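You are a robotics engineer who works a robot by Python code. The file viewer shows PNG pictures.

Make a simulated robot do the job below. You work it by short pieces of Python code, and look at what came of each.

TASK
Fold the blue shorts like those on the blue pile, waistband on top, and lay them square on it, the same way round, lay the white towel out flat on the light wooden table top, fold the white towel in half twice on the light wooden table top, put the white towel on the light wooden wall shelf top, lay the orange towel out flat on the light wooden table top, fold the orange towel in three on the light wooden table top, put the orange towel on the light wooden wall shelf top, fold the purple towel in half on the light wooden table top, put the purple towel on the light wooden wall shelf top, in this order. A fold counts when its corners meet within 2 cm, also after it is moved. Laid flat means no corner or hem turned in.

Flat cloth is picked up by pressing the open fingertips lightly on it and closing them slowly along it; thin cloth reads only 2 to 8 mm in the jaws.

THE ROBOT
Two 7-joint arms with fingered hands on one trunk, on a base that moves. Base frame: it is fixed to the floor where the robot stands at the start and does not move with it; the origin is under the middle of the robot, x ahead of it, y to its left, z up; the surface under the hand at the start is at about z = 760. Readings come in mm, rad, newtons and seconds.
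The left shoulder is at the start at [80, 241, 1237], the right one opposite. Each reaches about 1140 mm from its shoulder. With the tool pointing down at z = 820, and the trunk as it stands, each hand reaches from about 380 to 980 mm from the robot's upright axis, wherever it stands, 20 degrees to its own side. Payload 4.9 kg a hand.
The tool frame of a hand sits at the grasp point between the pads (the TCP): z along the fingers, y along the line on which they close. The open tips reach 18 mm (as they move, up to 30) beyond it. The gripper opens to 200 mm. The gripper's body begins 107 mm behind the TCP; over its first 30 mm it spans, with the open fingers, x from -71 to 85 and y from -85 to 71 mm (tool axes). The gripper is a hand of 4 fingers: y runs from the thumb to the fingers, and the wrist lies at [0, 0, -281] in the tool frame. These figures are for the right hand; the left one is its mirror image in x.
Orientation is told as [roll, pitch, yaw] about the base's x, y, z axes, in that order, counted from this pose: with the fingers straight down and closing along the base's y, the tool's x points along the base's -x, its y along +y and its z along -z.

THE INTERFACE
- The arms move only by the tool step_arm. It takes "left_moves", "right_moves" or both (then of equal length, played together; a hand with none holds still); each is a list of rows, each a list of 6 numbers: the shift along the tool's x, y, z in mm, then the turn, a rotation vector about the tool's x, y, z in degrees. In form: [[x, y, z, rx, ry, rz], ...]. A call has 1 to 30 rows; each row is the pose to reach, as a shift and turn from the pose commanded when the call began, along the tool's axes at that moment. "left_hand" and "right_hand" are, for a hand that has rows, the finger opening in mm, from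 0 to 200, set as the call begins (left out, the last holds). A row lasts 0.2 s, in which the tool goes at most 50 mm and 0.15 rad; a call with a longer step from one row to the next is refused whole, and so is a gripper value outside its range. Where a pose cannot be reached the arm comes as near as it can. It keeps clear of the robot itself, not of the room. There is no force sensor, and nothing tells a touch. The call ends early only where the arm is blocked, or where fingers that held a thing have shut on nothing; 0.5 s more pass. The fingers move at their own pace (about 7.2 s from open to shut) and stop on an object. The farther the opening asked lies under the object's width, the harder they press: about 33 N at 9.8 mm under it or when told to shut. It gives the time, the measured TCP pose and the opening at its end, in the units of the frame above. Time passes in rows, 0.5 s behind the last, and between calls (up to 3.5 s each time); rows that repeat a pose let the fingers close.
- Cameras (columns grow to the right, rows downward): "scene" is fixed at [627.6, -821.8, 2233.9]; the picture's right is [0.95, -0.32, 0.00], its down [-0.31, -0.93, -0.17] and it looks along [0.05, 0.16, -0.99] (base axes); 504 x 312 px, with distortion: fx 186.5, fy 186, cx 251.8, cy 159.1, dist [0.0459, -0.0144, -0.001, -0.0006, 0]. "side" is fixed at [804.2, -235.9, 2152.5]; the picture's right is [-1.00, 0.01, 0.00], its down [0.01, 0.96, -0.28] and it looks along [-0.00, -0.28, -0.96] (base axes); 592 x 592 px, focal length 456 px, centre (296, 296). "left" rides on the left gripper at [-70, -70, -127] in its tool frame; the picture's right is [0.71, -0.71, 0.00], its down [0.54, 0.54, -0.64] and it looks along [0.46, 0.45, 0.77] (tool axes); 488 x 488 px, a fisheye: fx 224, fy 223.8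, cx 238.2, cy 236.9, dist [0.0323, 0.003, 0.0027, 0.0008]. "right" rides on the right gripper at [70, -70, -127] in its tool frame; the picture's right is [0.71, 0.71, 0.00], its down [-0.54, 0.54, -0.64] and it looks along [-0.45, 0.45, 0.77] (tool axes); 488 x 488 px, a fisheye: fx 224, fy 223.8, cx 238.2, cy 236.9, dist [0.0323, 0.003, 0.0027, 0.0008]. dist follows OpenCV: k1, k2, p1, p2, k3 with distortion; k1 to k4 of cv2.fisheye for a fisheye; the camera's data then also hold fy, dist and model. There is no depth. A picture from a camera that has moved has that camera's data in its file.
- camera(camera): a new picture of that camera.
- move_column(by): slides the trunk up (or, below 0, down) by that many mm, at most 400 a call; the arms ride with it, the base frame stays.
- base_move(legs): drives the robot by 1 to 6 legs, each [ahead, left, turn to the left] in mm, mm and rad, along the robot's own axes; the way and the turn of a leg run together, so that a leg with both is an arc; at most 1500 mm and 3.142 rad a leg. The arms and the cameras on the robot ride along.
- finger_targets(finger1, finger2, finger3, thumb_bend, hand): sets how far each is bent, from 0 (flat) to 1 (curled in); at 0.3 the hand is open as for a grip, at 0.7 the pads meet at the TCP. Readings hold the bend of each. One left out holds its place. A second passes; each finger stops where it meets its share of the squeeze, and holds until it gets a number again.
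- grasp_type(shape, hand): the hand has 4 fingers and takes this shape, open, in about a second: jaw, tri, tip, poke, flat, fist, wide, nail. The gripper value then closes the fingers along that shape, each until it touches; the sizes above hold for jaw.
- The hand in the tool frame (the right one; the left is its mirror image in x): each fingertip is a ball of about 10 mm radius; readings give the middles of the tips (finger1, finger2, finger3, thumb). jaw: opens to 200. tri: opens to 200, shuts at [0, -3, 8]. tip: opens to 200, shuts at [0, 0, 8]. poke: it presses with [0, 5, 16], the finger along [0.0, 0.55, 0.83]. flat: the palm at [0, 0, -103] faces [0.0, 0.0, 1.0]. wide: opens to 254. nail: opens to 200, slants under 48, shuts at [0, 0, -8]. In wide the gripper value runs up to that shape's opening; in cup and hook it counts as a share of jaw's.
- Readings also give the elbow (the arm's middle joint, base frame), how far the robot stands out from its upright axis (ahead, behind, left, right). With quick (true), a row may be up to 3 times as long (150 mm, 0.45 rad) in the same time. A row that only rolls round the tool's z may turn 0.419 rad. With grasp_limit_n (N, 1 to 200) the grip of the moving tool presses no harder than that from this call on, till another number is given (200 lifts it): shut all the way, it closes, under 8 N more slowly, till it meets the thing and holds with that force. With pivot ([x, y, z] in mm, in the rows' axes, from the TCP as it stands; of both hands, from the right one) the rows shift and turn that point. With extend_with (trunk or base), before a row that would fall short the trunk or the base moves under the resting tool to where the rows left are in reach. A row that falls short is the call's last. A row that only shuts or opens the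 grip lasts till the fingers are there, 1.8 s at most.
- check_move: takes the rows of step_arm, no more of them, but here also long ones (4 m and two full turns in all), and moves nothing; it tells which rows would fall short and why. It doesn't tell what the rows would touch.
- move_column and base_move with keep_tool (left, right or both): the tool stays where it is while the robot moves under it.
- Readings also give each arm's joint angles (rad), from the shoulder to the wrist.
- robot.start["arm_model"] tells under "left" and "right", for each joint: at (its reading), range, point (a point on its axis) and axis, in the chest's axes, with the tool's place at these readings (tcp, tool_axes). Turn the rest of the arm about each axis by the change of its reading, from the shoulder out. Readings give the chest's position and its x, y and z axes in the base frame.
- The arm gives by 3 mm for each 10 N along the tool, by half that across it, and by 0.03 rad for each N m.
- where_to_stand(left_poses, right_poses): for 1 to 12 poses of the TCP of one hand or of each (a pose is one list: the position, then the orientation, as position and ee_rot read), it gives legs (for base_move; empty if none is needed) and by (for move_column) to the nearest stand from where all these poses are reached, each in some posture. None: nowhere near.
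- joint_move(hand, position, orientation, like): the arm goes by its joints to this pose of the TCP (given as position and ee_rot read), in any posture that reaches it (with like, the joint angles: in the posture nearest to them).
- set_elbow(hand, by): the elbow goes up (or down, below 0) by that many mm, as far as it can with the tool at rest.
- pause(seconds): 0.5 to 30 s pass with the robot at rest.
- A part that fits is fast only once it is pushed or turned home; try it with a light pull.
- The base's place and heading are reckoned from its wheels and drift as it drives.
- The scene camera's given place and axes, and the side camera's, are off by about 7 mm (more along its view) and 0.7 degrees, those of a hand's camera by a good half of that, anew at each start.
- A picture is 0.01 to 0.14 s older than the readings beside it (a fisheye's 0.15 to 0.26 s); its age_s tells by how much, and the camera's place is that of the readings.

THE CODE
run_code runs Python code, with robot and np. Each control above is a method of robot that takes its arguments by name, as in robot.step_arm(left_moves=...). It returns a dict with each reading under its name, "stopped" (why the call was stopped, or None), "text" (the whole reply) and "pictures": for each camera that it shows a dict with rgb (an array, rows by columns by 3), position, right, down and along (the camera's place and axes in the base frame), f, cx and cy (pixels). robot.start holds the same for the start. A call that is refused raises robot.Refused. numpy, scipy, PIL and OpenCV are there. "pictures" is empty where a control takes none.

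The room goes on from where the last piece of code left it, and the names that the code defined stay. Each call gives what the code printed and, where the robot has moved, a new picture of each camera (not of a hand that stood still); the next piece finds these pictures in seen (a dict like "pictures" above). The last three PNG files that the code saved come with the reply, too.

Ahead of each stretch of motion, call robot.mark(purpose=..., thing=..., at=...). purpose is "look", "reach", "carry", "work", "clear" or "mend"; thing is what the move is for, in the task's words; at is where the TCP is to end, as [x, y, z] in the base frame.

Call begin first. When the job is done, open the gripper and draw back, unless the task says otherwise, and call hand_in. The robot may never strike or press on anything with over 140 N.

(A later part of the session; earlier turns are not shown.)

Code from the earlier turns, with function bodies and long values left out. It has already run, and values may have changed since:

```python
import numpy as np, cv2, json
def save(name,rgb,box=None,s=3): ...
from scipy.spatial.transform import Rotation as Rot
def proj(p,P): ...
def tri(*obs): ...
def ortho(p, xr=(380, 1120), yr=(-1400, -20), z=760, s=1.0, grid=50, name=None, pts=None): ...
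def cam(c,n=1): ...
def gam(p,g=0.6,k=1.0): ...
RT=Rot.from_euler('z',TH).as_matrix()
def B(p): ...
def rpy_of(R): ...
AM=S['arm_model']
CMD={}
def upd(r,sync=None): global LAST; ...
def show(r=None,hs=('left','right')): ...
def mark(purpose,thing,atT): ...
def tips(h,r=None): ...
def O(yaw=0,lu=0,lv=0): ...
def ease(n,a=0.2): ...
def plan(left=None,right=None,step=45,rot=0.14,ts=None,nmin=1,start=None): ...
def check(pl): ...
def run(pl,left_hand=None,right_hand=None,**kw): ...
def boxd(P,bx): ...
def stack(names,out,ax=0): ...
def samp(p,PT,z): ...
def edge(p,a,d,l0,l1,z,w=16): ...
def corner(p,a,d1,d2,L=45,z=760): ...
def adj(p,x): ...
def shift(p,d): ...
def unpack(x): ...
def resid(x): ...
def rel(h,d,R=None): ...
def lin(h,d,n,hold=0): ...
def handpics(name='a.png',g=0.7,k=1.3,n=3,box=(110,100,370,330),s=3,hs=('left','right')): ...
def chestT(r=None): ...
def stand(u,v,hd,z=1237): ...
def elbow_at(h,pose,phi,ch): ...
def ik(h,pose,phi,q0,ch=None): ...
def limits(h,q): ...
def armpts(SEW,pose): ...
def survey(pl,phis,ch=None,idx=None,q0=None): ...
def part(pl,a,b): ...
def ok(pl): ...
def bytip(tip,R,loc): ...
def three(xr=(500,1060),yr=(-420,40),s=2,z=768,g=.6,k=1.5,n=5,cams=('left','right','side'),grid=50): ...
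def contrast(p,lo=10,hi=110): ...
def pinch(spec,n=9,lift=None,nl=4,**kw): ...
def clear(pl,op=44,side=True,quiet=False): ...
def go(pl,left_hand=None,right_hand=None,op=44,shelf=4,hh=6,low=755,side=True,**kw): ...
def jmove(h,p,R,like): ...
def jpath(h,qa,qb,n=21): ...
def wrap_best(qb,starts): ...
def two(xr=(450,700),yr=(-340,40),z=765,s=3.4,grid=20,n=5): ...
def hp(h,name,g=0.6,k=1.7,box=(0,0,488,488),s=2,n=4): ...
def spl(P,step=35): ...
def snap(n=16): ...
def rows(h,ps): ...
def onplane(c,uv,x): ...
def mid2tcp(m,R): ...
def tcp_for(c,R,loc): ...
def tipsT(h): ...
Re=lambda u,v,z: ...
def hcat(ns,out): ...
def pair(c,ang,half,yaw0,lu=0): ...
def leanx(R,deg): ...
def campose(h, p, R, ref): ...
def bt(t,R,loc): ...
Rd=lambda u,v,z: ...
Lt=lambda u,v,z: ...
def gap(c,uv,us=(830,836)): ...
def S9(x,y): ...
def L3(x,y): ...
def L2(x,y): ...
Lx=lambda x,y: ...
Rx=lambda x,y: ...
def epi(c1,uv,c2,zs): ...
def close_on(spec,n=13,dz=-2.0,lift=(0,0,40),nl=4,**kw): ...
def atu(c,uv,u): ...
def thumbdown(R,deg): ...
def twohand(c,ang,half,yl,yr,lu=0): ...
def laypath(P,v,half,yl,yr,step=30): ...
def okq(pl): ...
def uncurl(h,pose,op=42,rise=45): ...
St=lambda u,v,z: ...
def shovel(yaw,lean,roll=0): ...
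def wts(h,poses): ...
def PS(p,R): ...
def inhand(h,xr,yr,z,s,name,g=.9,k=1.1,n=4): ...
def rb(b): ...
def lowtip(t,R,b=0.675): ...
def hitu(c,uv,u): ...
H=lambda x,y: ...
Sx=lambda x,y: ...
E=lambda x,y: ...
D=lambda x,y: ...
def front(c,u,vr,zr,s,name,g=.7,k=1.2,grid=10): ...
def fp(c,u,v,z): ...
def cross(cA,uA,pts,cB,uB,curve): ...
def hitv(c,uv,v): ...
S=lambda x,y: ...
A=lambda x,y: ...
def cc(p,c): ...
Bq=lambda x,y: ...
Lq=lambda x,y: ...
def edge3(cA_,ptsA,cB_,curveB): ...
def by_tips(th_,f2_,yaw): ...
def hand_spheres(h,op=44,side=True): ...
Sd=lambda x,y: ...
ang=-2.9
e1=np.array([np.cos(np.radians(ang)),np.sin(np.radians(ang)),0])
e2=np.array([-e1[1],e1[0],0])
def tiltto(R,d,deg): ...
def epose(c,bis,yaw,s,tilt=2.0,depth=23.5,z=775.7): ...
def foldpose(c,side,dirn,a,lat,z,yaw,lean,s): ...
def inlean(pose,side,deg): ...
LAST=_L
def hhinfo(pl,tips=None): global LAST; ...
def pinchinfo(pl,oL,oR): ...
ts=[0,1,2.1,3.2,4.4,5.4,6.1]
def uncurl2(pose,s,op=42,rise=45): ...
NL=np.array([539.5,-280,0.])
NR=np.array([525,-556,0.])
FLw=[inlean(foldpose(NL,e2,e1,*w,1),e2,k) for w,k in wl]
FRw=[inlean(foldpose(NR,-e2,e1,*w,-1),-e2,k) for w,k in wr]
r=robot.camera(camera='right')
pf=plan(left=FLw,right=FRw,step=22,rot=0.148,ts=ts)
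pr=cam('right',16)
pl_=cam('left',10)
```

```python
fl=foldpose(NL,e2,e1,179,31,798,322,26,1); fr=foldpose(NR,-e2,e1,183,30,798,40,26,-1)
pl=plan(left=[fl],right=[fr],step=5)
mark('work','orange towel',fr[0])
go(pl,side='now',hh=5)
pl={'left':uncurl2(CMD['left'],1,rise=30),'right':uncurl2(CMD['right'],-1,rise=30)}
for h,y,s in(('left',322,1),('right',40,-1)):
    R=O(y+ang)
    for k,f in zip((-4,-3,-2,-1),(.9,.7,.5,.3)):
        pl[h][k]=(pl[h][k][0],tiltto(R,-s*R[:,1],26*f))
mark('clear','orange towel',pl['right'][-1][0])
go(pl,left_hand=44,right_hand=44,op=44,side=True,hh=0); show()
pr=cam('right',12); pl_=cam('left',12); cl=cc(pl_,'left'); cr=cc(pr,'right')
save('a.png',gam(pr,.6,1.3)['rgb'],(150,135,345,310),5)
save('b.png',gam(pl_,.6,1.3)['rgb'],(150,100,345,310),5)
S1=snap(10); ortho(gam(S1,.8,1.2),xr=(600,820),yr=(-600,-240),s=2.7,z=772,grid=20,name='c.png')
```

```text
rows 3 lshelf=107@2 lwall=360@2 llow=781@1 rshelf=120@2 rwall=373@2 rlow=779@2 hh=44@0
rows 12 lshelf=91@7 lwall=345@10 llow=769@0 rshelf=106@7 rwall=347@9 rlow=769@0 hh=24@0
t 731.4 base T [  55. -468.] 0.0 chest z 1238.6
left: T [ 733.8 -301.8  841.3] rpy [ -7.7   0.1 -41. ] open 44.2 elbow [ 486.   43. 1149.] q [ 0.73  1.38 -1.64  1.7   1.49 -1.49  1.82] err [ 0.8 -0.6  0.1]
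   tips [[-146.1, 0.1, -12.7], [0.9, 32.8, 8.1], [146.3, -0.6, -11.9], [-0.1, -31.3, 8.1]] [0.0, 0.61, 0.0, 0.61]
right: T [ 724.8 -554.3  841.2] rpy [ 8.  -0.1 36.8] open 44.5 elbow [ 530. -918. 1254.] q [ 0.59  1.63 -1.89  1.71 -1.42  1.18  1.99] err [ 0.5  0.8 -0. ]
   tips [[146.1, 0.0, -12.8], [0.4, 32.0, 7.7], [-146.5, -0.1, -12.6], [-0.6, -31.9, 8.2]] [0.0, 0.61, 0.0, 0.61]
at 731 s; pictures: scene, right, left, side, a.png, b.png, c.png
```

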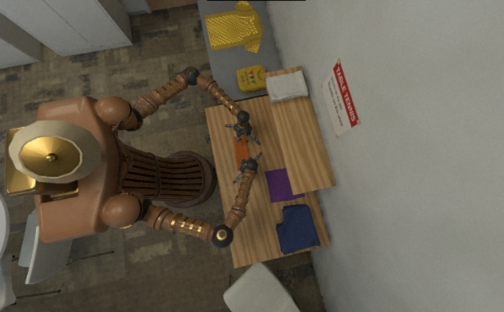

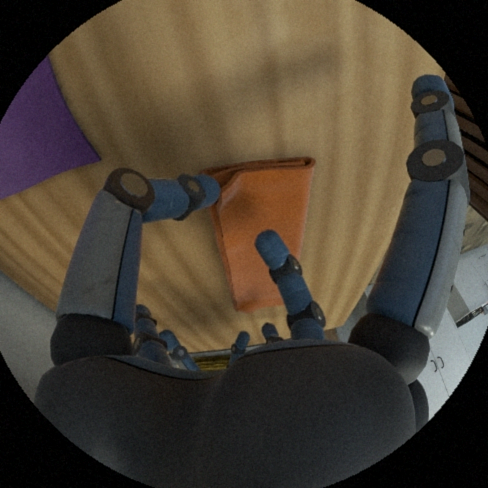

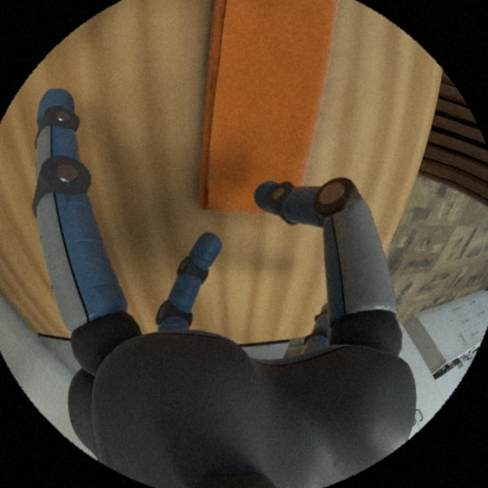

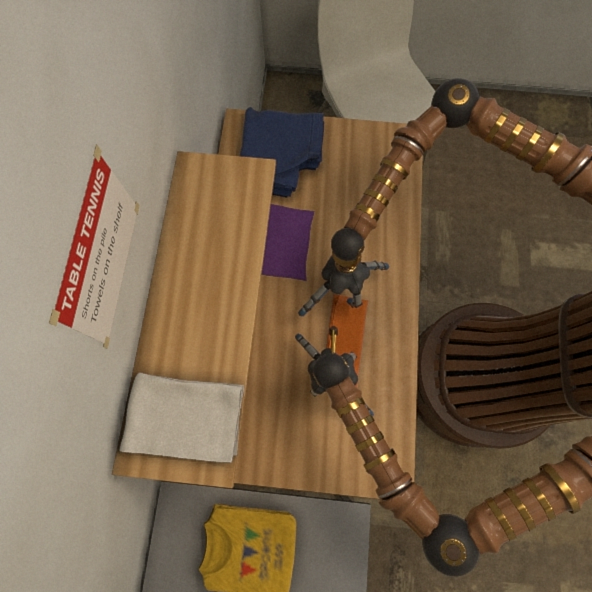

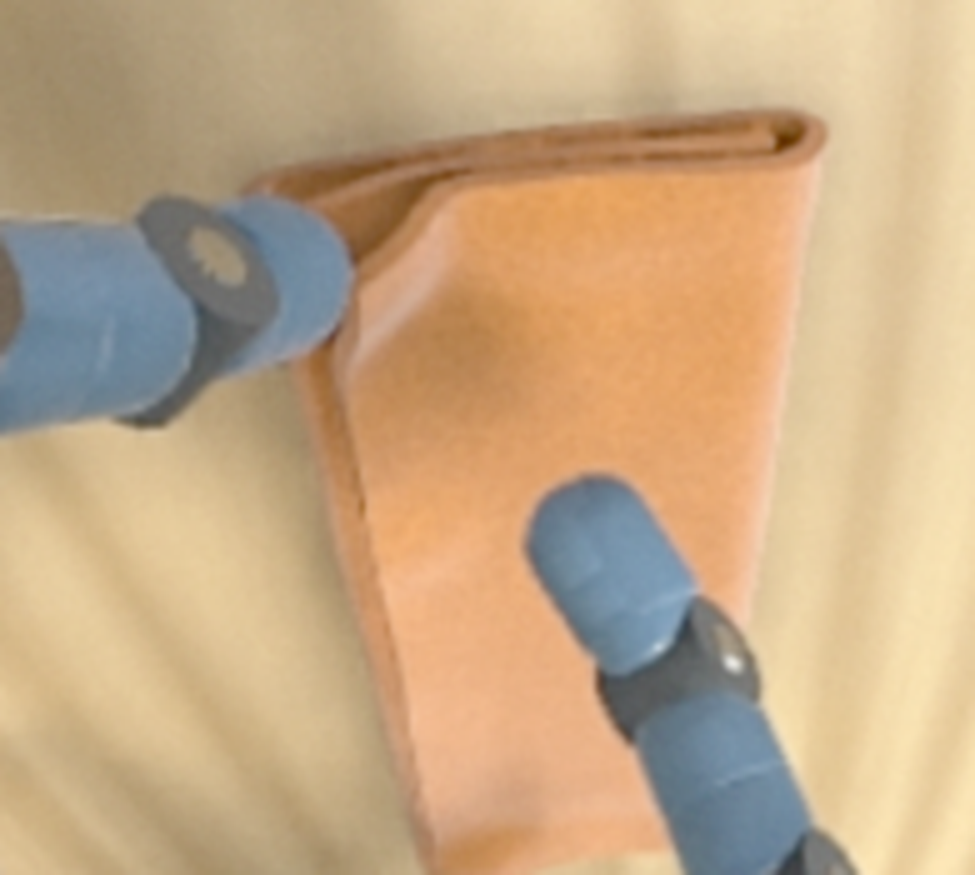

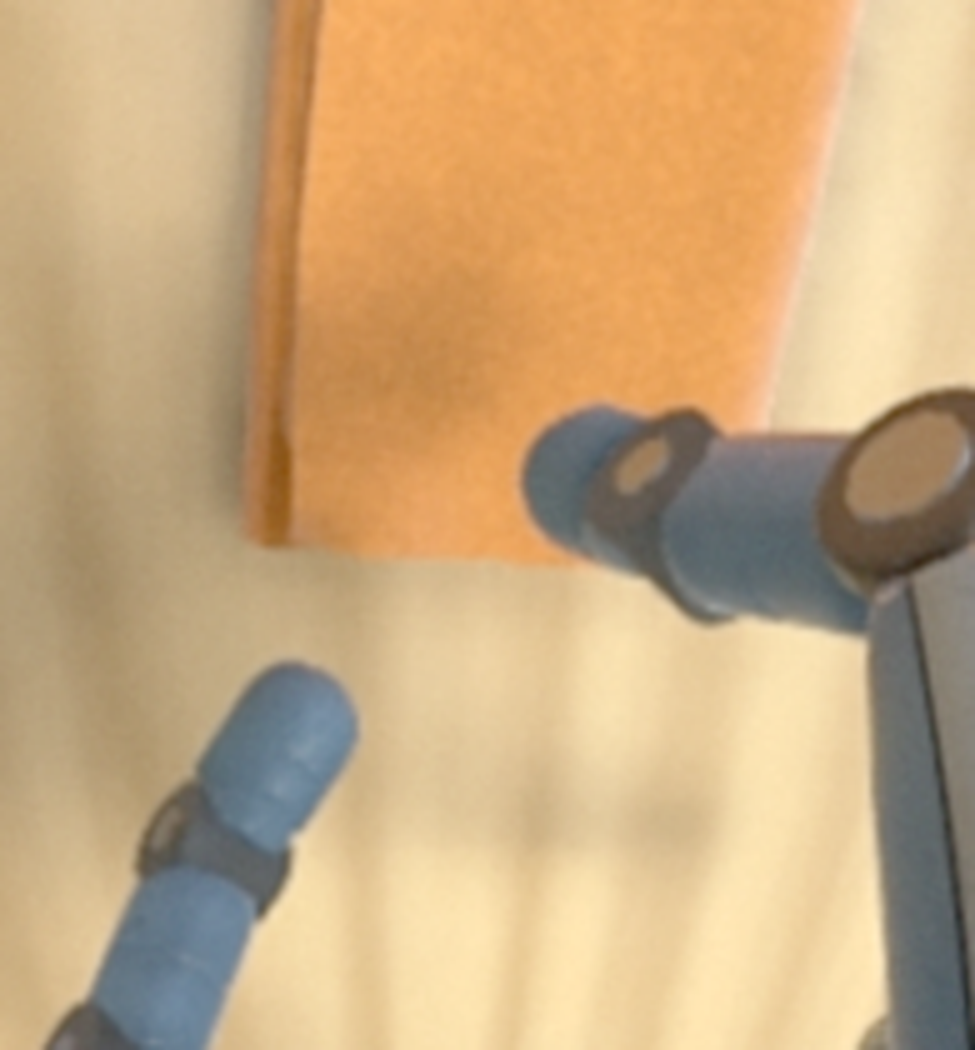

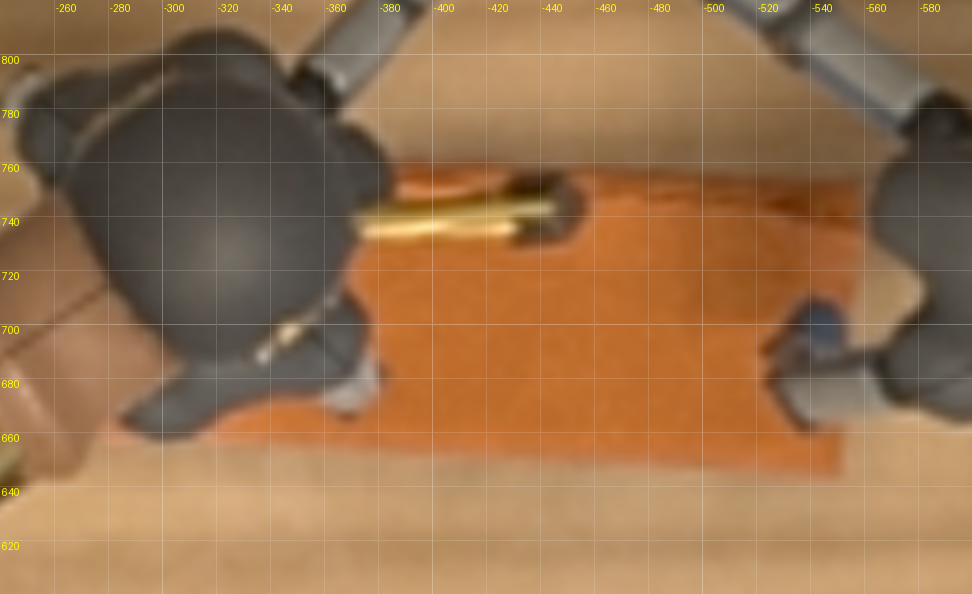

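```python
ortho(gam(cl,.6,1.3),xr=(630,790),yr=(-400,-250),s=5.5,z=776,grid=10,name='a.png')
ortho(gam(cr,.6,1.3),xr=(630,790),yr=(-600,-450),s=5.5,z=776,grid=10,name='b.png')
S1=snap(16); ortho(gam(S1,.7,1.4),xr=(630,790),yr=(-600,-450),s=5.5,z=776,grid=10,name='c.png')
print(cl['position'],cr['position'])
print(tri((cr,(150+357/5,135+283/5)),(S1,proj(S1,np.array([737,-558,776.])))))
```

```text
[ 753.30127274 -390.40723701  981.65456218] [ 720.52028714 -661.95347882  955.48264817]
(array([ 736.29556997, -552.28514022,  793.74197451]), [1.8119882474981284, 1.811988247498029])
at 731 s; pictures: a.png, b.png, c.png
```

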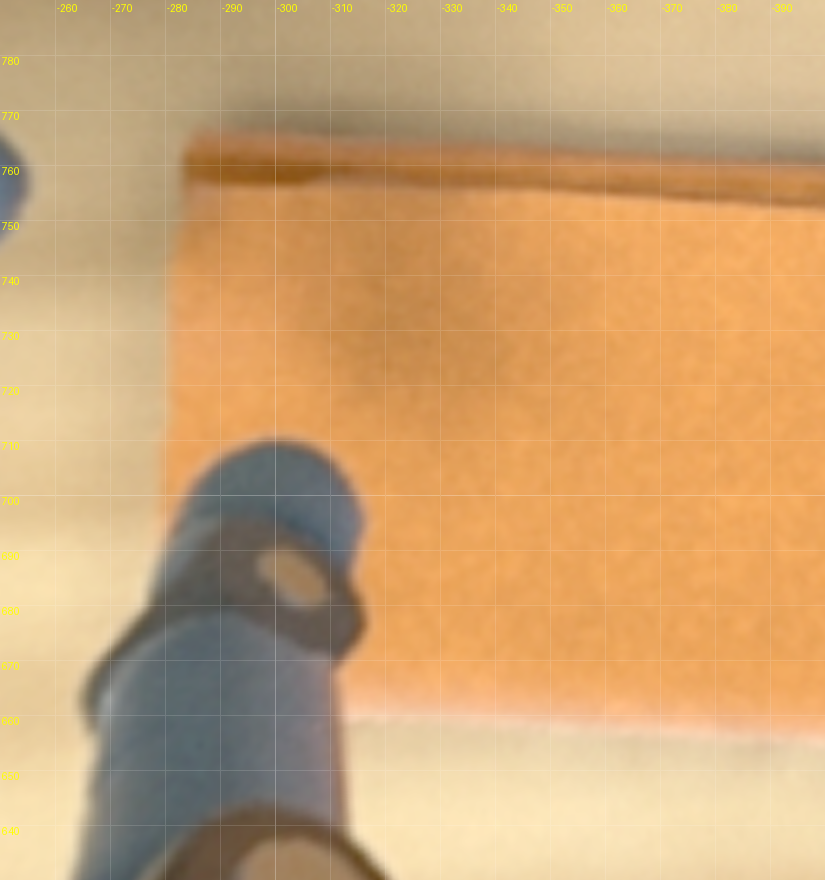

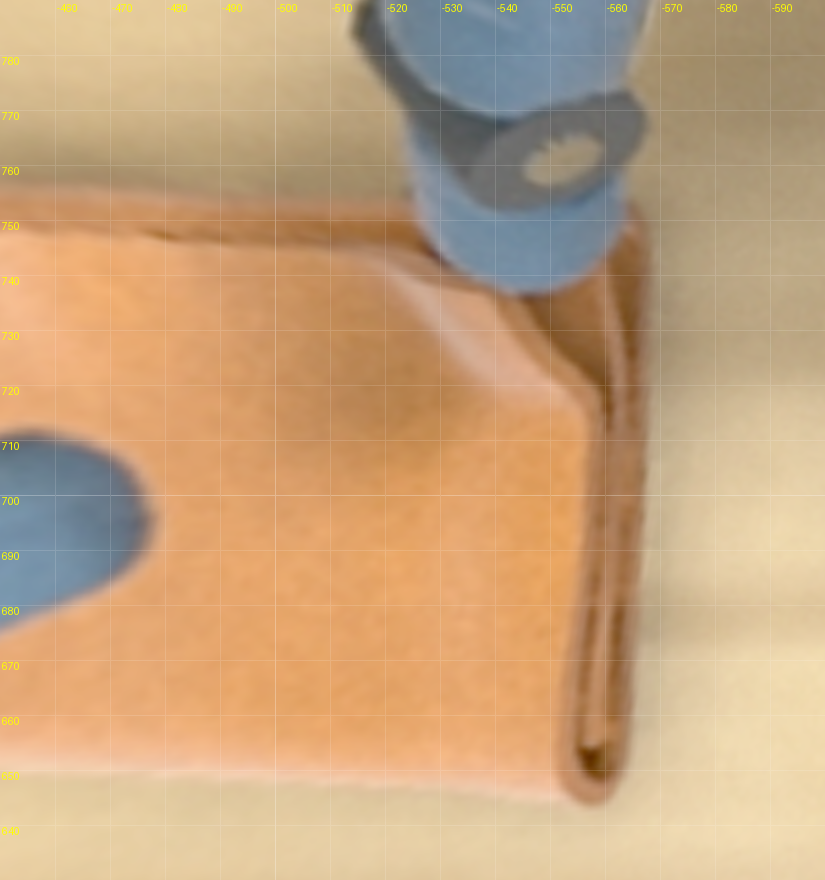

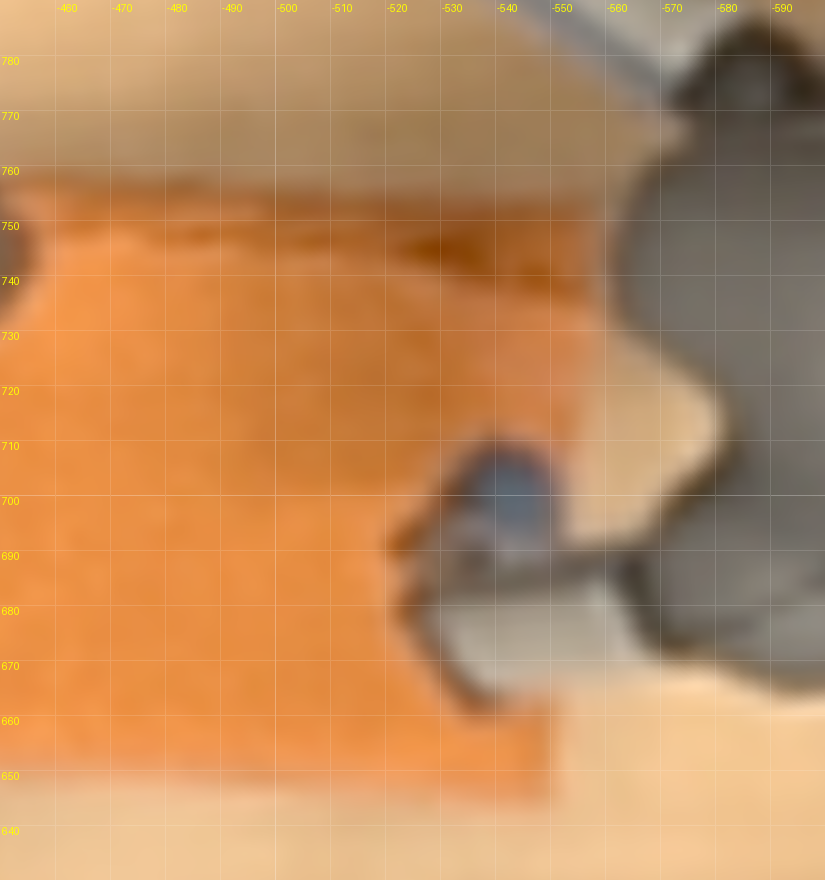

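```python
loc={'left':np.array([-0.1,-31.3,8.1]),'right':np.array([0.4,32.0,7.7])}
RL=O(322+ang); RL=tiltto(RL,RL[:,1],7); RR=O(40+ang); RR=tiltto(RR,-RR[:,1],7)
print((RL@loc['left']).round(1),(RR@loc['right']).round(1))
pa={'left':[(726,-314,815),(734,-306,799),(742,-298,793),(747,-293,790)],'right':[(708,-525,808),(716,-533,788.5),(726,-542.5,789),(735,-551,789.5)]}
RS={'left':RL,'right':RR}
pl=plan(**{h:[bt(t,RS[h],loc[h]) for t in pa[h]] for h in pa},step=14,ts=[0,2.4,4.2,5.6,6.8])
for h in pa:
    e=np.array(pa[h][-1]); pl[h]+=[bt(e+[0,0,dz],RS[h],loc[h]) for dz in(-6,-10.5,-12,-12,-6,6,16)]
mark('work','orange towel',pl['right'][-4][0])
go(pl,op=44,side='now',hh=10); show()
pl_=cam('left',10); pr=cam('right',10); cl=cc(pl_,'left'); cr=cc(pr,'right')
ortho(gam(cl,.6,1.3),xr=(630,790),yr=(-400,-250),s=5.5,z=773,grid=10,name='a.png')
ortho(gam(cr,.6,1.3),xr=(630,790),yr=(-600,-450),s=5.5,z=773,grid=10,name='b.png')
```

```text
[-19.6 -22.8 -11.9] [-18.9  24.3 -11.5]
rows 16 lshelf=148@0 lwall=314@15 llow=774@11 rshelf=160@0 rwall=320@8 rlow=774@12 hh=43@2
t 734.9 base T [  55. -468.] 0.0 chest z 1238.1
left: T [ 766.9 -270.4  818. ] rpy [  6.8   0.  -41. ] open 43.2 elbow [ 496.   34. 1166.] q [ 0.7   1.42 -1.74  1.72  1.28 -1.46  1.91] err [ 0.3 -0.2  0.1]
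   tips [[-146.1, 0.1, -12.7], [0.9, 32.8, 8.1], [146.3, -0.6, -11.9], [0.3, -32.0, 9.0]] [0.0, 0.61, 0.0, 0.61]
right: T [ 753.8 -574.   817. ] rpy [-7.1  0.  37. ] open 43.2 elbow [ 548. -877. 1275.] q [ 0.48  1.69 -2.01  1.71 -1.62  1.19  2.16] err [-0.2  1.4 -0. ]
   tips [[146.1, 0.0, -12.8], [0.1, 31.8, 8.0], [-146.5, -0.1, -12.6], [-0.6, -31.9, 8.2]] [0.0, 0.61, 0.0, 0.61]
at 735 s; pictures: scene, right, left, side, a.png, b.png
```

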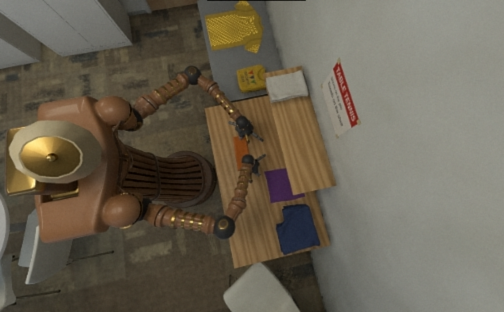

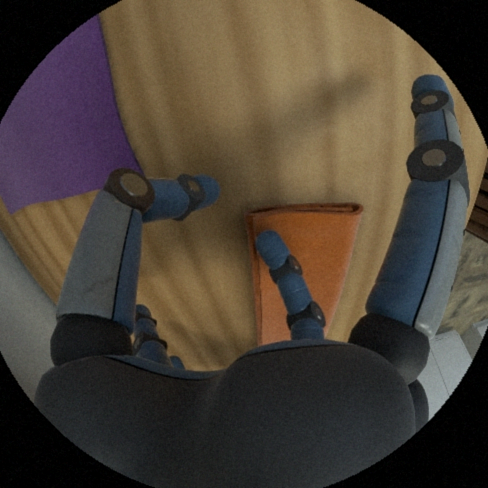

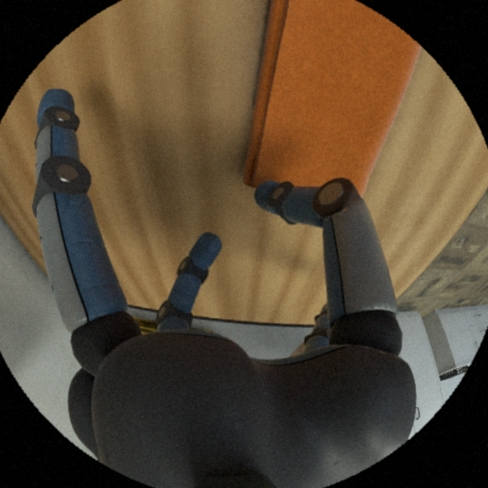

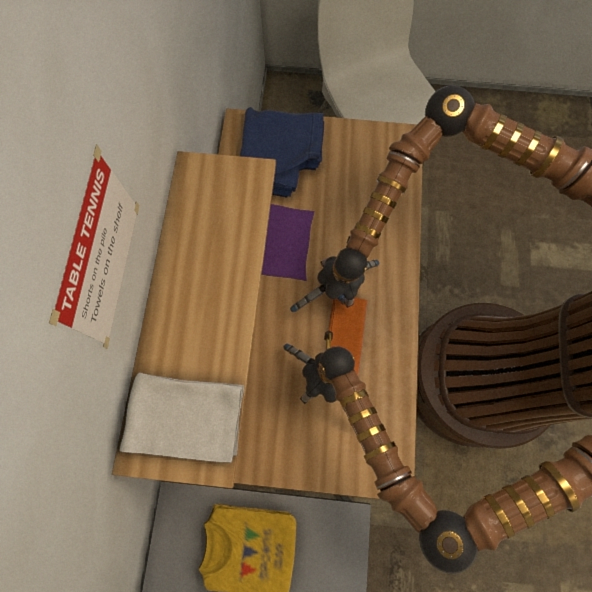

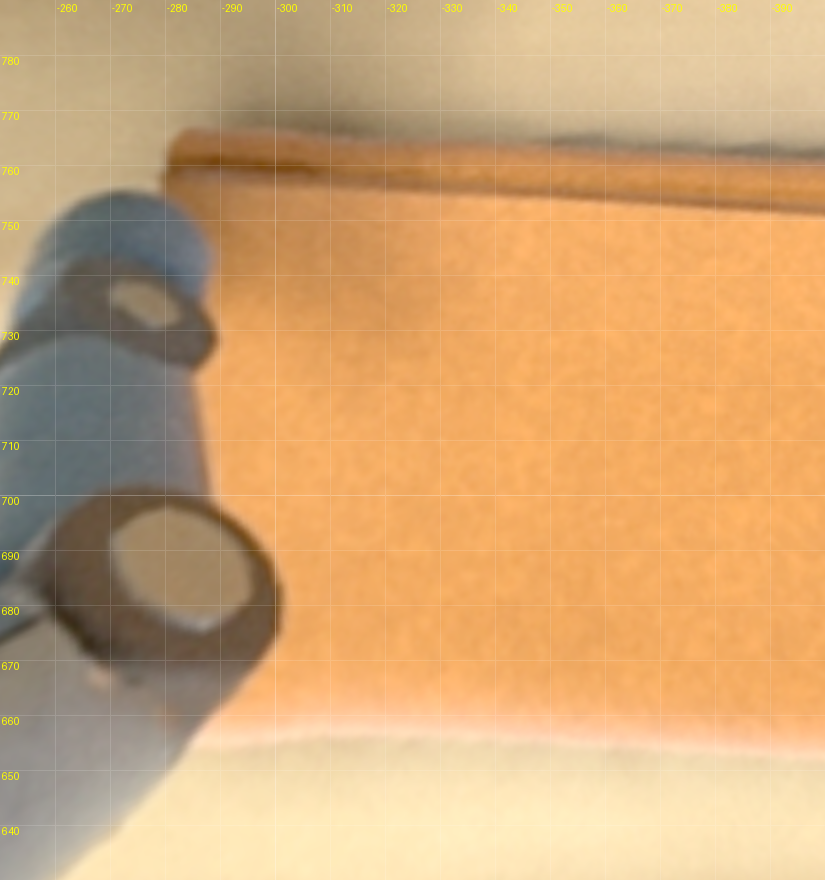

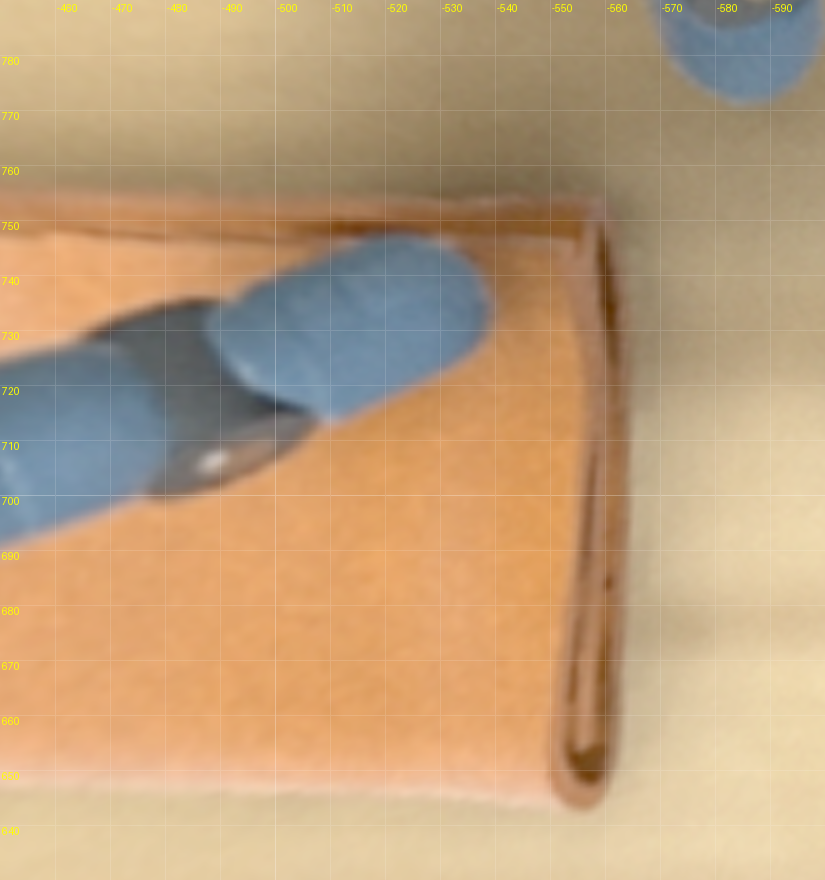

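```python
upd(robot.pause(seconds=1.5))
S1=snap(12)
ortho(gam(S1,.8,1.2),xr=(420,560),yr=(-640,-200),s=2.2,z=760,grid=20,name='a.png')
ortho(gam(cl,.6,1.2),xr=(420,560),yr=(-640,-200),s=2.2,z=760,grid=20,name='b.png')
ortho(gam(cr,.6,1.2),xr=(420,560),yr=(-640,-200),s=2.2,z=760,grid=20,name='c.png')
SG={'left':-1,'right':1}
def shv(h,toe=42,lean=72,roll=14,phi=0):
    "toed-in shovel; the lower tip is finger2 (right) or the thumb (left); phi pitches the whole grip down about v"
    s=SG[h]; yaw=90+toe if h=='right' else 270-toe
    d=np.array([np.cos(np.radians(toe)),s*np.sin(np.radians(toe)),0])
    R=tiltto(O(yaw),d,lean); out=np.array([np.sin(np.radians(toe)),-s*np.cos(np.radians(toe)),0])
    ax=R[:,2]; sg=np.sign(np.cross(ax,out)[2])
    R=Rot.from_rotvec(ax*sg*np.radians(roll)).as_matrix()@R
    return Rot.from_rotvec([0,np.radians(phi),0]).as_matrix()@R
LOC={h:np.array([0,SG[h]*rb(0.675),8.]) for h in SG}; print(LOC)
for h in SG:
    R=shv(h); print(h,'z',R[:,2].round(2),'lower',(R@LOC[h]).round(0),'sides',(R@[146,0,-13]).round(0),(R@[-146,0,-13]).round(0), 'phi45',(shv(h,phi=45)@[146,0,-13]).round(0),(shv(h,phi=45)@[-146,0,-13]).round(0))
vv={'left':-308,'right':-532}
for toe,lean in((42,72),(50,65)):
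    W={h:[bt((600,vv[h]-SG[h]*60,860),tiltto(O(90 if h=='right' else 270),[1,0,0],10),LOC[h]),bt((430,vv[h]-SG[h]*50,790),shv(h,toe,45,8),LOC[h]),bt((440,vv[h]-SG[h]*25,715),shv(h,toe,lean),LOC[h]),bt((463,vv[h],750),shv(h,toe,lean),LOC[h])] for h in SG}
    pl=plan(**W); print(toe,lean); check(pl)
```

```text
{'left': array([  0.  , -16.25,   8.  ]), 'right': array([ 0.  , 16.25,  8.  ])}
left z [ 0.71 -0.64 -0.31] lower [  5.   1. -17.] sides [ 94. 106.  38.] [-112.  -90.  -30.] phi45 [ 93. 106. -40.] [-100.  -90.   58.]
right z [ 0.71  0.64 -0.31] lower [  5.  -1. -17.] sides [  94. -106.   38.] [-112.   90.  -30.] phi45 [  93. -106.  -40.] [-100.   90.   58.]
42 72
left hand would fall short: row 16, 17, 18, 19, 20, 21, 22, 23, 24, 25, 26, 27, 28, 29, 30 (row 16: joint 4 at its end (1 is at the shoulder); short by 22.0 mm and 0.105 rad; another posture of the arm reaches the last pose; with extend_with the robot looks for a place from which the rows are in reach)
right hand would fall short: row 16, 17, 18, 19, 20, 21, 22, 23, 24, 25, 26, 27, 28, 29, 30 (row 16: joint 4 at its end (1 is at the shoulder); short by 8.0 mm and 0.035 rad; another posture of the arm reaches the last pose; with extend_with the robot looks for a place from which the rows are in reach)
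left fingertips at the last pose, as now bent (base frame): [[303.0, -433.0, 737.0], [429.0, -374.0, 794.0], [528.0, -261.0, 804.0], [429.0, -350.0, 735.0]]
right fingertips at the last pose, as now bent (base frame): [[482.0, -691.0, 805.0], [404.0, -582.0, 735.0], [298.0, -474.0, 738.0], [
50 65
left hand would fall short: row 16, 17, 18, 19, 20, 21, 22, 23, 24, 25, 26, 27, 28, 29 (row 16: joint 4 at its end (1 is at the shoulder); short by 21.0 mm and 0.105 rad; another posture of the arm reaches the last pose; with extend_with the robot looks for a place from which the rows are in reach)
right hand would fall short: row 16, 17, 18, 19, 20, 21, 22, 23, 24, 25, 26, 27, 28, 29 (row 16: joint 4 at its end (1 is at the shoulder); short by 9.0 mm and 0.052 rad; another posture of the arm reaches the last pose; with extend_with the robot looks for a place from which the rows are in reach)
left fingertips at the last pose, as now bent (base frame): [[292.0, -414.0, 741.0], [430.0, -378.0, 792.0], [544.0, -282.0, 804.0], [429.0, -348.0, 735.0]]
right fingertips at the last pose, as now bent (base frame): [[502.0, -674.0, 805.0], [403.0, -583.0, 735.0], [284.0, -490.0, 741.0], [410.0, -
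at 736 s; pictures: scene, side, a.png, b.png, c.png
```

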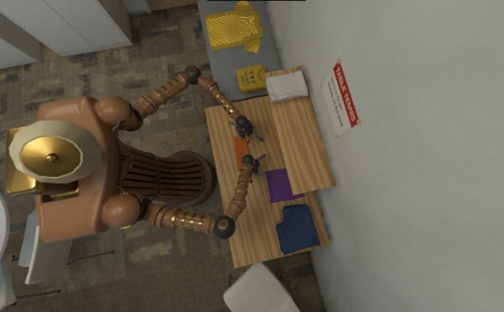

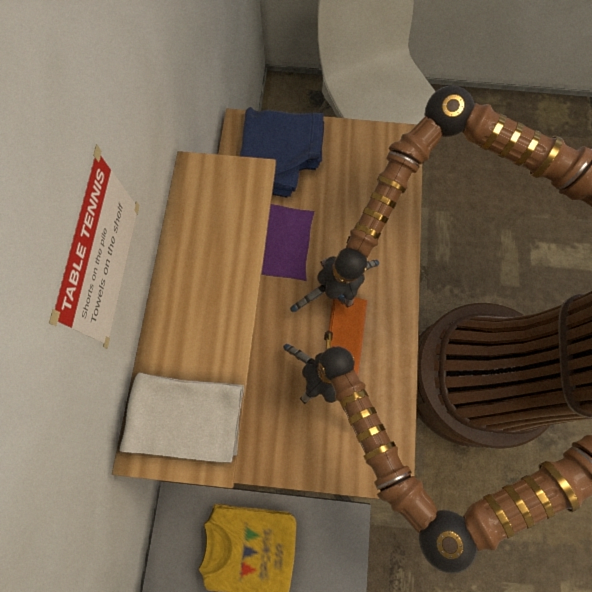

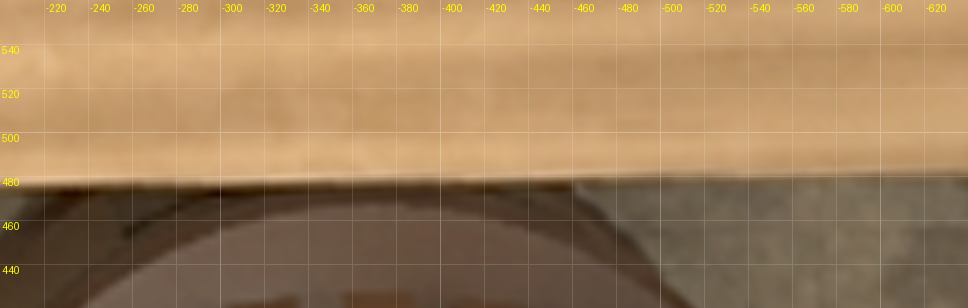

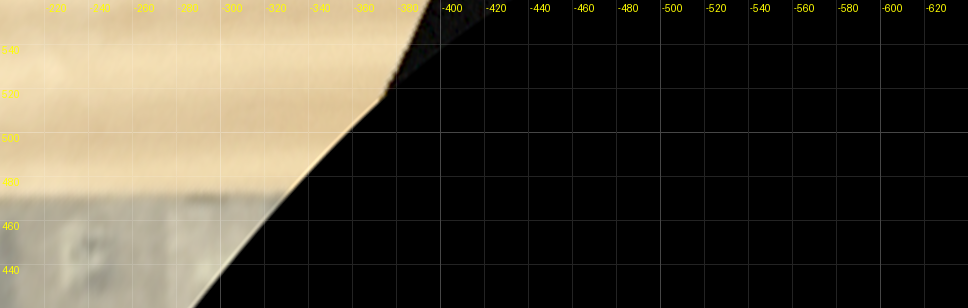

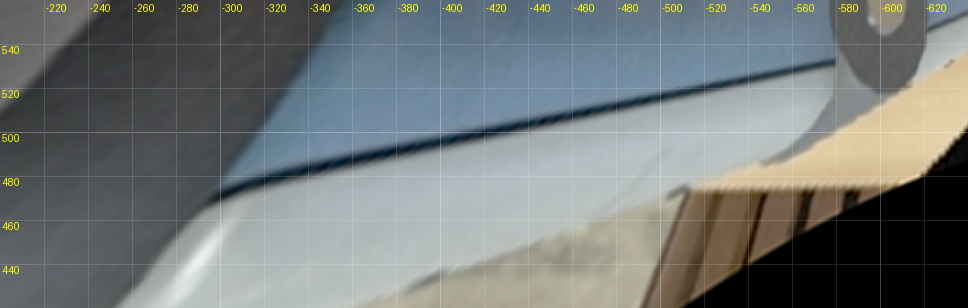

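```python
def wts2(W):
    r=robot.where_to_stand(**{h+'_poses':[[float(x) for x in np.r_[B(p),rpy_of(RT@R)]] for p,R in W[h]] for h in W}); return r['text'][:400]
toe,lean=42,72
W={h:[bt((500,vv[h]+SG[h]*30,790),RS[h],LOC[h]),bt((470,vv[h]-SG[h]*40,815),tiltto(O(90 if h=='right' else 270),[1,SG[h],0],15),LOC[h]),bt((430,vv[h]-SG[h]*50,780),shv(h,toe,45,8),LOC[h]),bt((440,vv[h]-SG[h]*25,715),shv(h,toe,lean),LOC[h]),bt((463,vv[h],750),shv(h,toe,lean),LOC[h]),
      bt((530,vv[h],880),shv(h,toe,lean,14,45),LOC[h]),bt((800,vv[h]+40,1220),shv(h,toe,lean,14,45),LOC[h]),bt((1010,vv[h]+40,1210),shv(h,toe,lean,14,45),LOC[h]),bt((925,vv[h]+40,1111),shv(h,toe,lean),LOC[h])] for h in SG}
print(wts2(W))
for h in W:
    print(h,[ (p+R@[0,0,-281]).round(0).tolist() for p,R in W[h]])
print(chestT())
```

```text
legs: [[150.0, 0.0, 0.0]]
by: 200.0
left [[488.0, -352.0, 1079.0], [433.0, -215.0, 1097.0], [285.0, -131.0, 996.0], [237.0, -105.0, 819.0], [260.0, -130.0, 854.0], [460.0, -130.0, 1097.0], [730.0, -90.0, 1437.0], [940.0, -90.0, 1427.0], [722.0, -90.0, 1215.0]]
right [[488.0, -487.0, 1079.0], [433.0, -625.0, 1097.0], [285.0, -709.0, 996.0], [237.0, -735.0, 819.0], [260.0, -710.0, 854.0], [460.0, -710.0, 1097.0], [730.0, -670.0, 1437.0], [940.0, -670.0, 1427.0], [722.0, -670.0, 1215.0]]
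(array([  61.33563554, -462.10426292, 1238.2       ]), array([[ 0.99994051, -0.00352562,  0.00549029],
       [ 0.00351504,  1.00003995,  0.00038303],
       [-0.0055    , -0.0004    ,  1.        ]]))
at 736 s; pictures: scene, side
```

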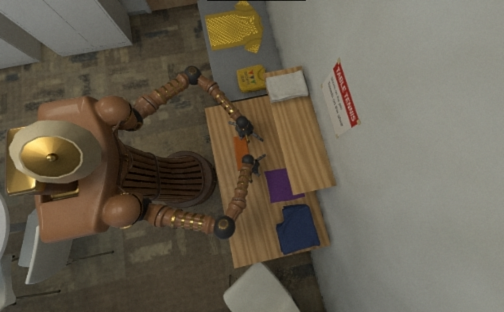

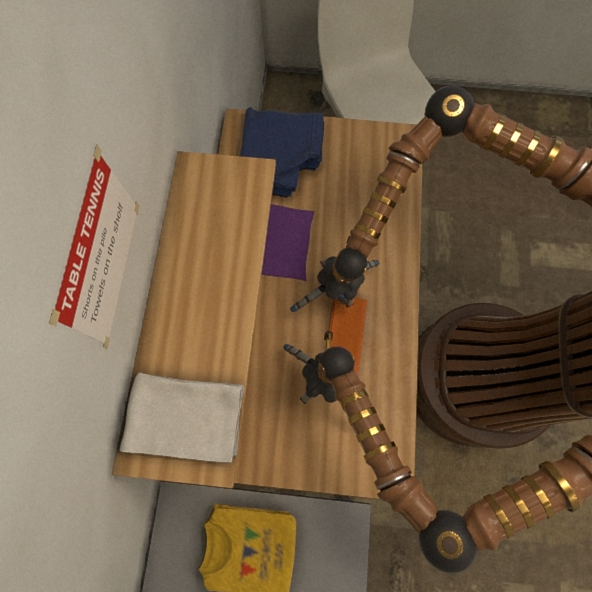

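```python
m=AM['right']; print(np.linalg.norm(np.subtract(m['point'][3],m['point'][1])),np.linalg.norm(np.subtract(m['point'][5],m['point'][3]))); print(AM['left']['range'],AM['right']['range'])
W={h:[bt((712,vv[h]+SG[h]*30,790),RS[h],LOC[h])]+W[h] for h in W}
ch=chestT(); 
for dz in (110,):
    c2=(ch[0]+[0,0,dz],ch[1])
    for phi in (70,100):
        print('dz',dz,'phi',phi); survey(W,{'left':phi,'right':phi},c2,idx=list(range(10)))
```

```text
449.08771971631563 414.86207346538686
[[-1.8675, 1.8675], [-1.15192, 2.16421], [-2.56563, 2.56563], [0.03491, 2.56563], [-2.86234, 2.86234], [-2.00713, 2.00713], [-3.00197, 3.00197]] [[-1.8675, 1.8675], [-1.15192, 2.16421], [-2.56563, 2.56563], [0.03491, 2.56563], [-2.86234, 2.86234], [-2.00713, 2.00713], [-3.00197, 3.00197]]
dz 110 phi 70
0: l [ 0.5   1.5  -2.12  1.67  1.31 -1.1   2.14] lim[] E[ 543.  -34. 1294.] shelf 241 | r [ 0.35  1.49 -2.1   1.6  -1.79  1.12  2.28] lim[] E[ 567. -817. 1292.] shelf 240 | dist 134
1: l [ 0.57  1.52 -2.27  2.21  1.   -1.17  2.67] lim[] E[ 527.   -1. 1296.] shelf 438 | r [ 0.38  1.52 -2.23  2.13 -2.06  1.17  2.84] lim[] E[ 564. -830. 1299.] shelf 414 | dist 134
2: l [ 1.01  1.53 -2.34  2.4   0.7  -0.95  1.68] lim[] E[ 396.  146. 1298.] shelf 507 | r [ 0.76  1.52 -2.33  2.39 -2.47  0.99  1.93] lim[] E[ 481. -984. 1300.] shelf 489 | dist 345
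3: l [ 1.58  1.31 -2.7   2.4  -0.24 -0.55  0.85] lim[3] E[ 146.  206. 1195.] shelf 663 | r [ 1.16  1.29 -2.75  2.42 -3.6   0.89  1.31] lim[3, 5] E[  321. -1076.  1188.] shelf 642 | dist 410
4: l [ 1.89  1.05 -2.84  1.96  0.85  0.34 -0.69] lim[1, 3] E[  32.  135. 1089.] shelf 756 | r [ 1.45  1.01 -2.92  1.98 -4.7   0.7   1.86] lim[3, 5] E[  190. -1054.  1080.] shelf 744 | dist 402
5: l [ 1.67  1.1  -2.82  2.06  1.41  0.44 -1.14] lim[3] E[ 111.  163. 1108.] shelf 722 | r [ 1.18  1.07 -2.88  2.07 -4.47  0.9   1.78] lim[3, 5] E[  291. -1041.  1102.] shelf 675 | dist 352
6: l [ 1.24  1.54 -2.29  2.33  3.98  0.34 -2.42] lim[5] E[ 309.  196. 1305.] shelf 480 | r [ 1.03  1.53 -2.3   2.35 -2.74  0.43  1.28] lim[] E[  395. -1064.  1303.] shelf 480 | dist 352
7: l [ 1.04  1.93 -1.7   1.76  5.56  0.75 -3.4 ] lim[5, 7] E[ 382.  127. 1499.] shelf 382 | r [ 0.82  1.93 -1.68  1.8  -0.99  0.64  0.14] lim[] E[ 457. -975. 1502.] shelf 382 | dist 352
8: l [ 0.54  1.8  -1.86  0.85  5.74  1.07 -3.73] lim[5, 7] E[ 531.  -22. 1437.] shelf 309 | r [ 0.4   1.81 -1.84  0.93 -0.65  0.93 -0.37] lim[] E[ 557. -829. 1443.] shelf 309 | dist 352
9: l [ 0.98  1.68 -1.97  1.76  4.83 -0.09 -3.46] lim[5, 7] E[ 414.  135. 1378.] shelf 239 | r [ 0.75  1.68 -1.97  1.8  -0.27 -0.3  -1.43] lim[] E[ 492. -973. 1380.] shelf 239 | dist 352
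dz 110 phi 100
0: l [ 0.64  1.16 -1.78  1.67  1.01 -1.47  1.98] lim[] E[ 485.   -6. 1158.] shelf 241 | r [ 0.48  1.15 -1.75  1.6  -2.1   1.48  2.13] lim[] E[ 517. -850. 1161.] shelf 240 | dist 134
1: l [ 0.83  1.14 -2.06  2.21  0.85 -1.56  2.38] lim[] E[ 431.   54. 1143.] shelf 453 | r [ 0.61  1.14 -2.01  2.13 -2.23  1.57  2.58] lim[] E[ 486. -896. 1146.] shelf 452 | dist 134
2: l [ 1.32  1.16 -2.18  2.4   0.74 -1.28  1.26] lim[] E[ 268.  163. 1147.] shelf 507 | r [ 1.06  1.15 -2.16  2.39 -2.45  1.31  1.5 ] lim[] E[  363. -1031.  1148.] shelf 507 | dist 345
3: l [ 2.03  1.09 -2.63  2.4   0.42 -0.6  -0.09] lim[1, 3] E[ -16.  132. 1108.] shelf 663 | r [ 1.62  1.09 -2.7   2.42 -3.27  0.73  0.64] lim[3, 5] E[  137. -1079.  1111.] shelf 663 | dist 410
4: l [ 2.36  0.91 -2.79  1.96 -0.85  0.34  0.79] lim[1, 3] E[ -89.   23. 1042.] shelf 756 | r [ 1.95  0.91 -2.9   1.99 -2.03 -0.25 -1.06] lim[1, 3] E[   24. -1010.  1046.] shelf 756 | dist 402
5: l [ 2.14  0.95 -2.78  2.06 -0.39  0.13  0.43] lim[1, 3] E[ -38.   77. 1056.] shelf 722 | r [ 1.67  0.95 -2.85  2.07 -1.46 -0.44 -1.49] lim[3] E[  116. -1041.  1059.] shelf 722 | dist 352
6: l [ 1.52  1.16 -2.1   2.33  1.13 -0.76  0.19] lim[] E[ 192.  182. 1149.] shelf 480 | r [ 1.31  1.15 -2.13  2.35  0.86 -0.74 -2.6 ] lim[] E[  274. -1077.  1149.] shelf 480 | dist 352
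7: l [ 1.02  1.55 -1.35  1.76  1.91 -1.1   0.03] lim[] E[ 402.  146. 1344.] shelf 382 | r [ 0.79  1.54 -1.34  1.8   1.71 -1.04 -2.8 ] lim[] E[ 481. -988. 1344.] shelf 382 | dist 352
8: l [ 0.55  1.6  -1.38  0.85  2.05 -1.24 -0.42] lim[] E[ 537.  -14. 1365.] shelf 306 | r [ 0.4   1.59 -1.37  0.93  1.94 -1.12 -3.35] lim[7] E[ 565. -836. 1363.] shelf 305 | dist 352
9: l [ 1.07  1.3  -1.62  1.76  1.42 -0.32 -0.38] lim[] E[ 378.  142. 1225.] shelf 239 | r [ 0.84  1.29 -1.63  1.8   0.66 -0.4  -2.72] lim[] E[ 457. -989. 1224.] shelf 239 | dist 352
at 736 s; pictures: none, as the robot has not moved
```

```python
def margin(h,pose,ch,phis=range(20,150,15)):
    out=[]
    q=np.array(LAST[h+'_joint angles'])
    for phi in phis:
        qq,sew=ik(h,pose,phi,q,ch)
        if qq is None: return None
        q=qq; rg=np.array(AM[h]['range']); mg=np.minimum(qq-rg[:,0],rg[:,1]-qq)
        out.append((min(mg[0],mg[1],mg[2],mg[3],2.007-abs(qq[5])),phi))
    return max(out)
for bu in (55,0,-50):
  for dz in (-60,0,80):
    c2=(np.array([bu+6,-462,1238+dz]),np.eye(3)); s=f'bu {bu} dz {dz}: '
    for toe,lean in((42,72),(55,72),(55,60),(65,62)):
        ms=[margin(h,bt(t,shv(h,toe,lean),LOC[h]),c2) for h in SG for t in((450,vv[h]-SG[h]*25,718),(463,vv[h],760))]
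        s+=f' ({toe},{lean}) {min(ms)[0]:.2f}@{min(ms)[1]}'
    print(s)
```

```text
bu 55 dz -60:  (42,72) -0.23@95 (55,72) -0.08@95 (55,60) -0.01@80 (65,62) 0.07@80
bu 55 dz 0:  (42,72) -0.27@95 (55,72) -0.13@95 (55,60) -0.07@95 (65,62) 0.02@95
bu 55 dz 80:  (42,72) -0.30@95 (55,72) -0.17@95 (55,60) -0.13@110 (65,62) -0.04@95
bu 0 dz -60:  (42,72) -0.09@110 (55,72) 0.05@95 (55,60) 0.08@65 (65,62) 0.16@80
bu 0 dz 0:  (42,72) -0.14@110 (55,72) -0.01@95 (55,60) 0.06@95 (65,62) 0.14@80
bu 0 dz 80:  (42,72) -0.18@110 (55,72) -0.06@95 (55,60) 0.01@110 (65,62) 0.07@95
bu -50 dz -60:  (42,72) 0.05@95 (55,72) 0.15@80 (55,60) 0.17@80 (65,62) 0.26@80
bu -50 dz 0:  (42,72) -0.01@110 (55,72) 0.09@80 (55,60) 0.17@95 (65,62) 0.21@80
bu -50 dz 80:  (42,72) -0.06@110 (55,72) 0.07@110 (55,60) 0.13@110 (65,62) 0.21@110
at 736 s; pictures: none, as the robot has not moved
```

```python
mark('reach','orange towel',(720,-530,790))
upd(robot.finger_targets(finger2=0.675,thumb_bend=0.39,hand='right'))
upd(robot.finger_targets(finger2=0.39,thumb_bend=0.675,hand='left'))
p0={'left':np.array([712,-330,777.5]),'right':np.array([702,-510,777.5])}
p1={'left':np.array([495.5,-378,777.5]),'right':np.array([497.5,-558.3,777.5])}
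RS1={h:Rot.from_euler('z',3.4,degrees=True).as_matrix()@RS[h] for h in RS}
pl=plan(**{h:[bt(p0[h]+[6,-SG[h]*6,22],RS[h],LOC[h]),bt(p0[h]+[0,0,8],RS[h],LOC[h])] for h in SG},step=14)
for h in SG: pl[h]+=[bt(p0[h]+[0,0,dz],RS[h],LOC[h]) for dz in(3,0)]
go(pl,side='now',hh=5); show()
print({h:tipsT(h) for h in SG})
```

```text
rows 10 lshelf=157@0 lwall=318@0 llow=773@9 rshelf=168@0 rwall=324@0 rlow=773@9 hh=-11@9
Traceback (most recent call last):
  File "code288", line 9, in <module>
    go(pl,side='now',hh=5); show()
    ~~^^^^^^^^^^^^^^^^^^^^
  File "code47", line 19, in go
    if v[0]<lim: raise RuntimeError(f'clearance {k} {v}')
                 ^^^^^^^^^^^^^^^^^^^^^^^^^^^^^^^^^^^^^^^^
RuntimeError: clearance hh (-11, 9)
at 739 s; pictures: scene, right, left, side
```

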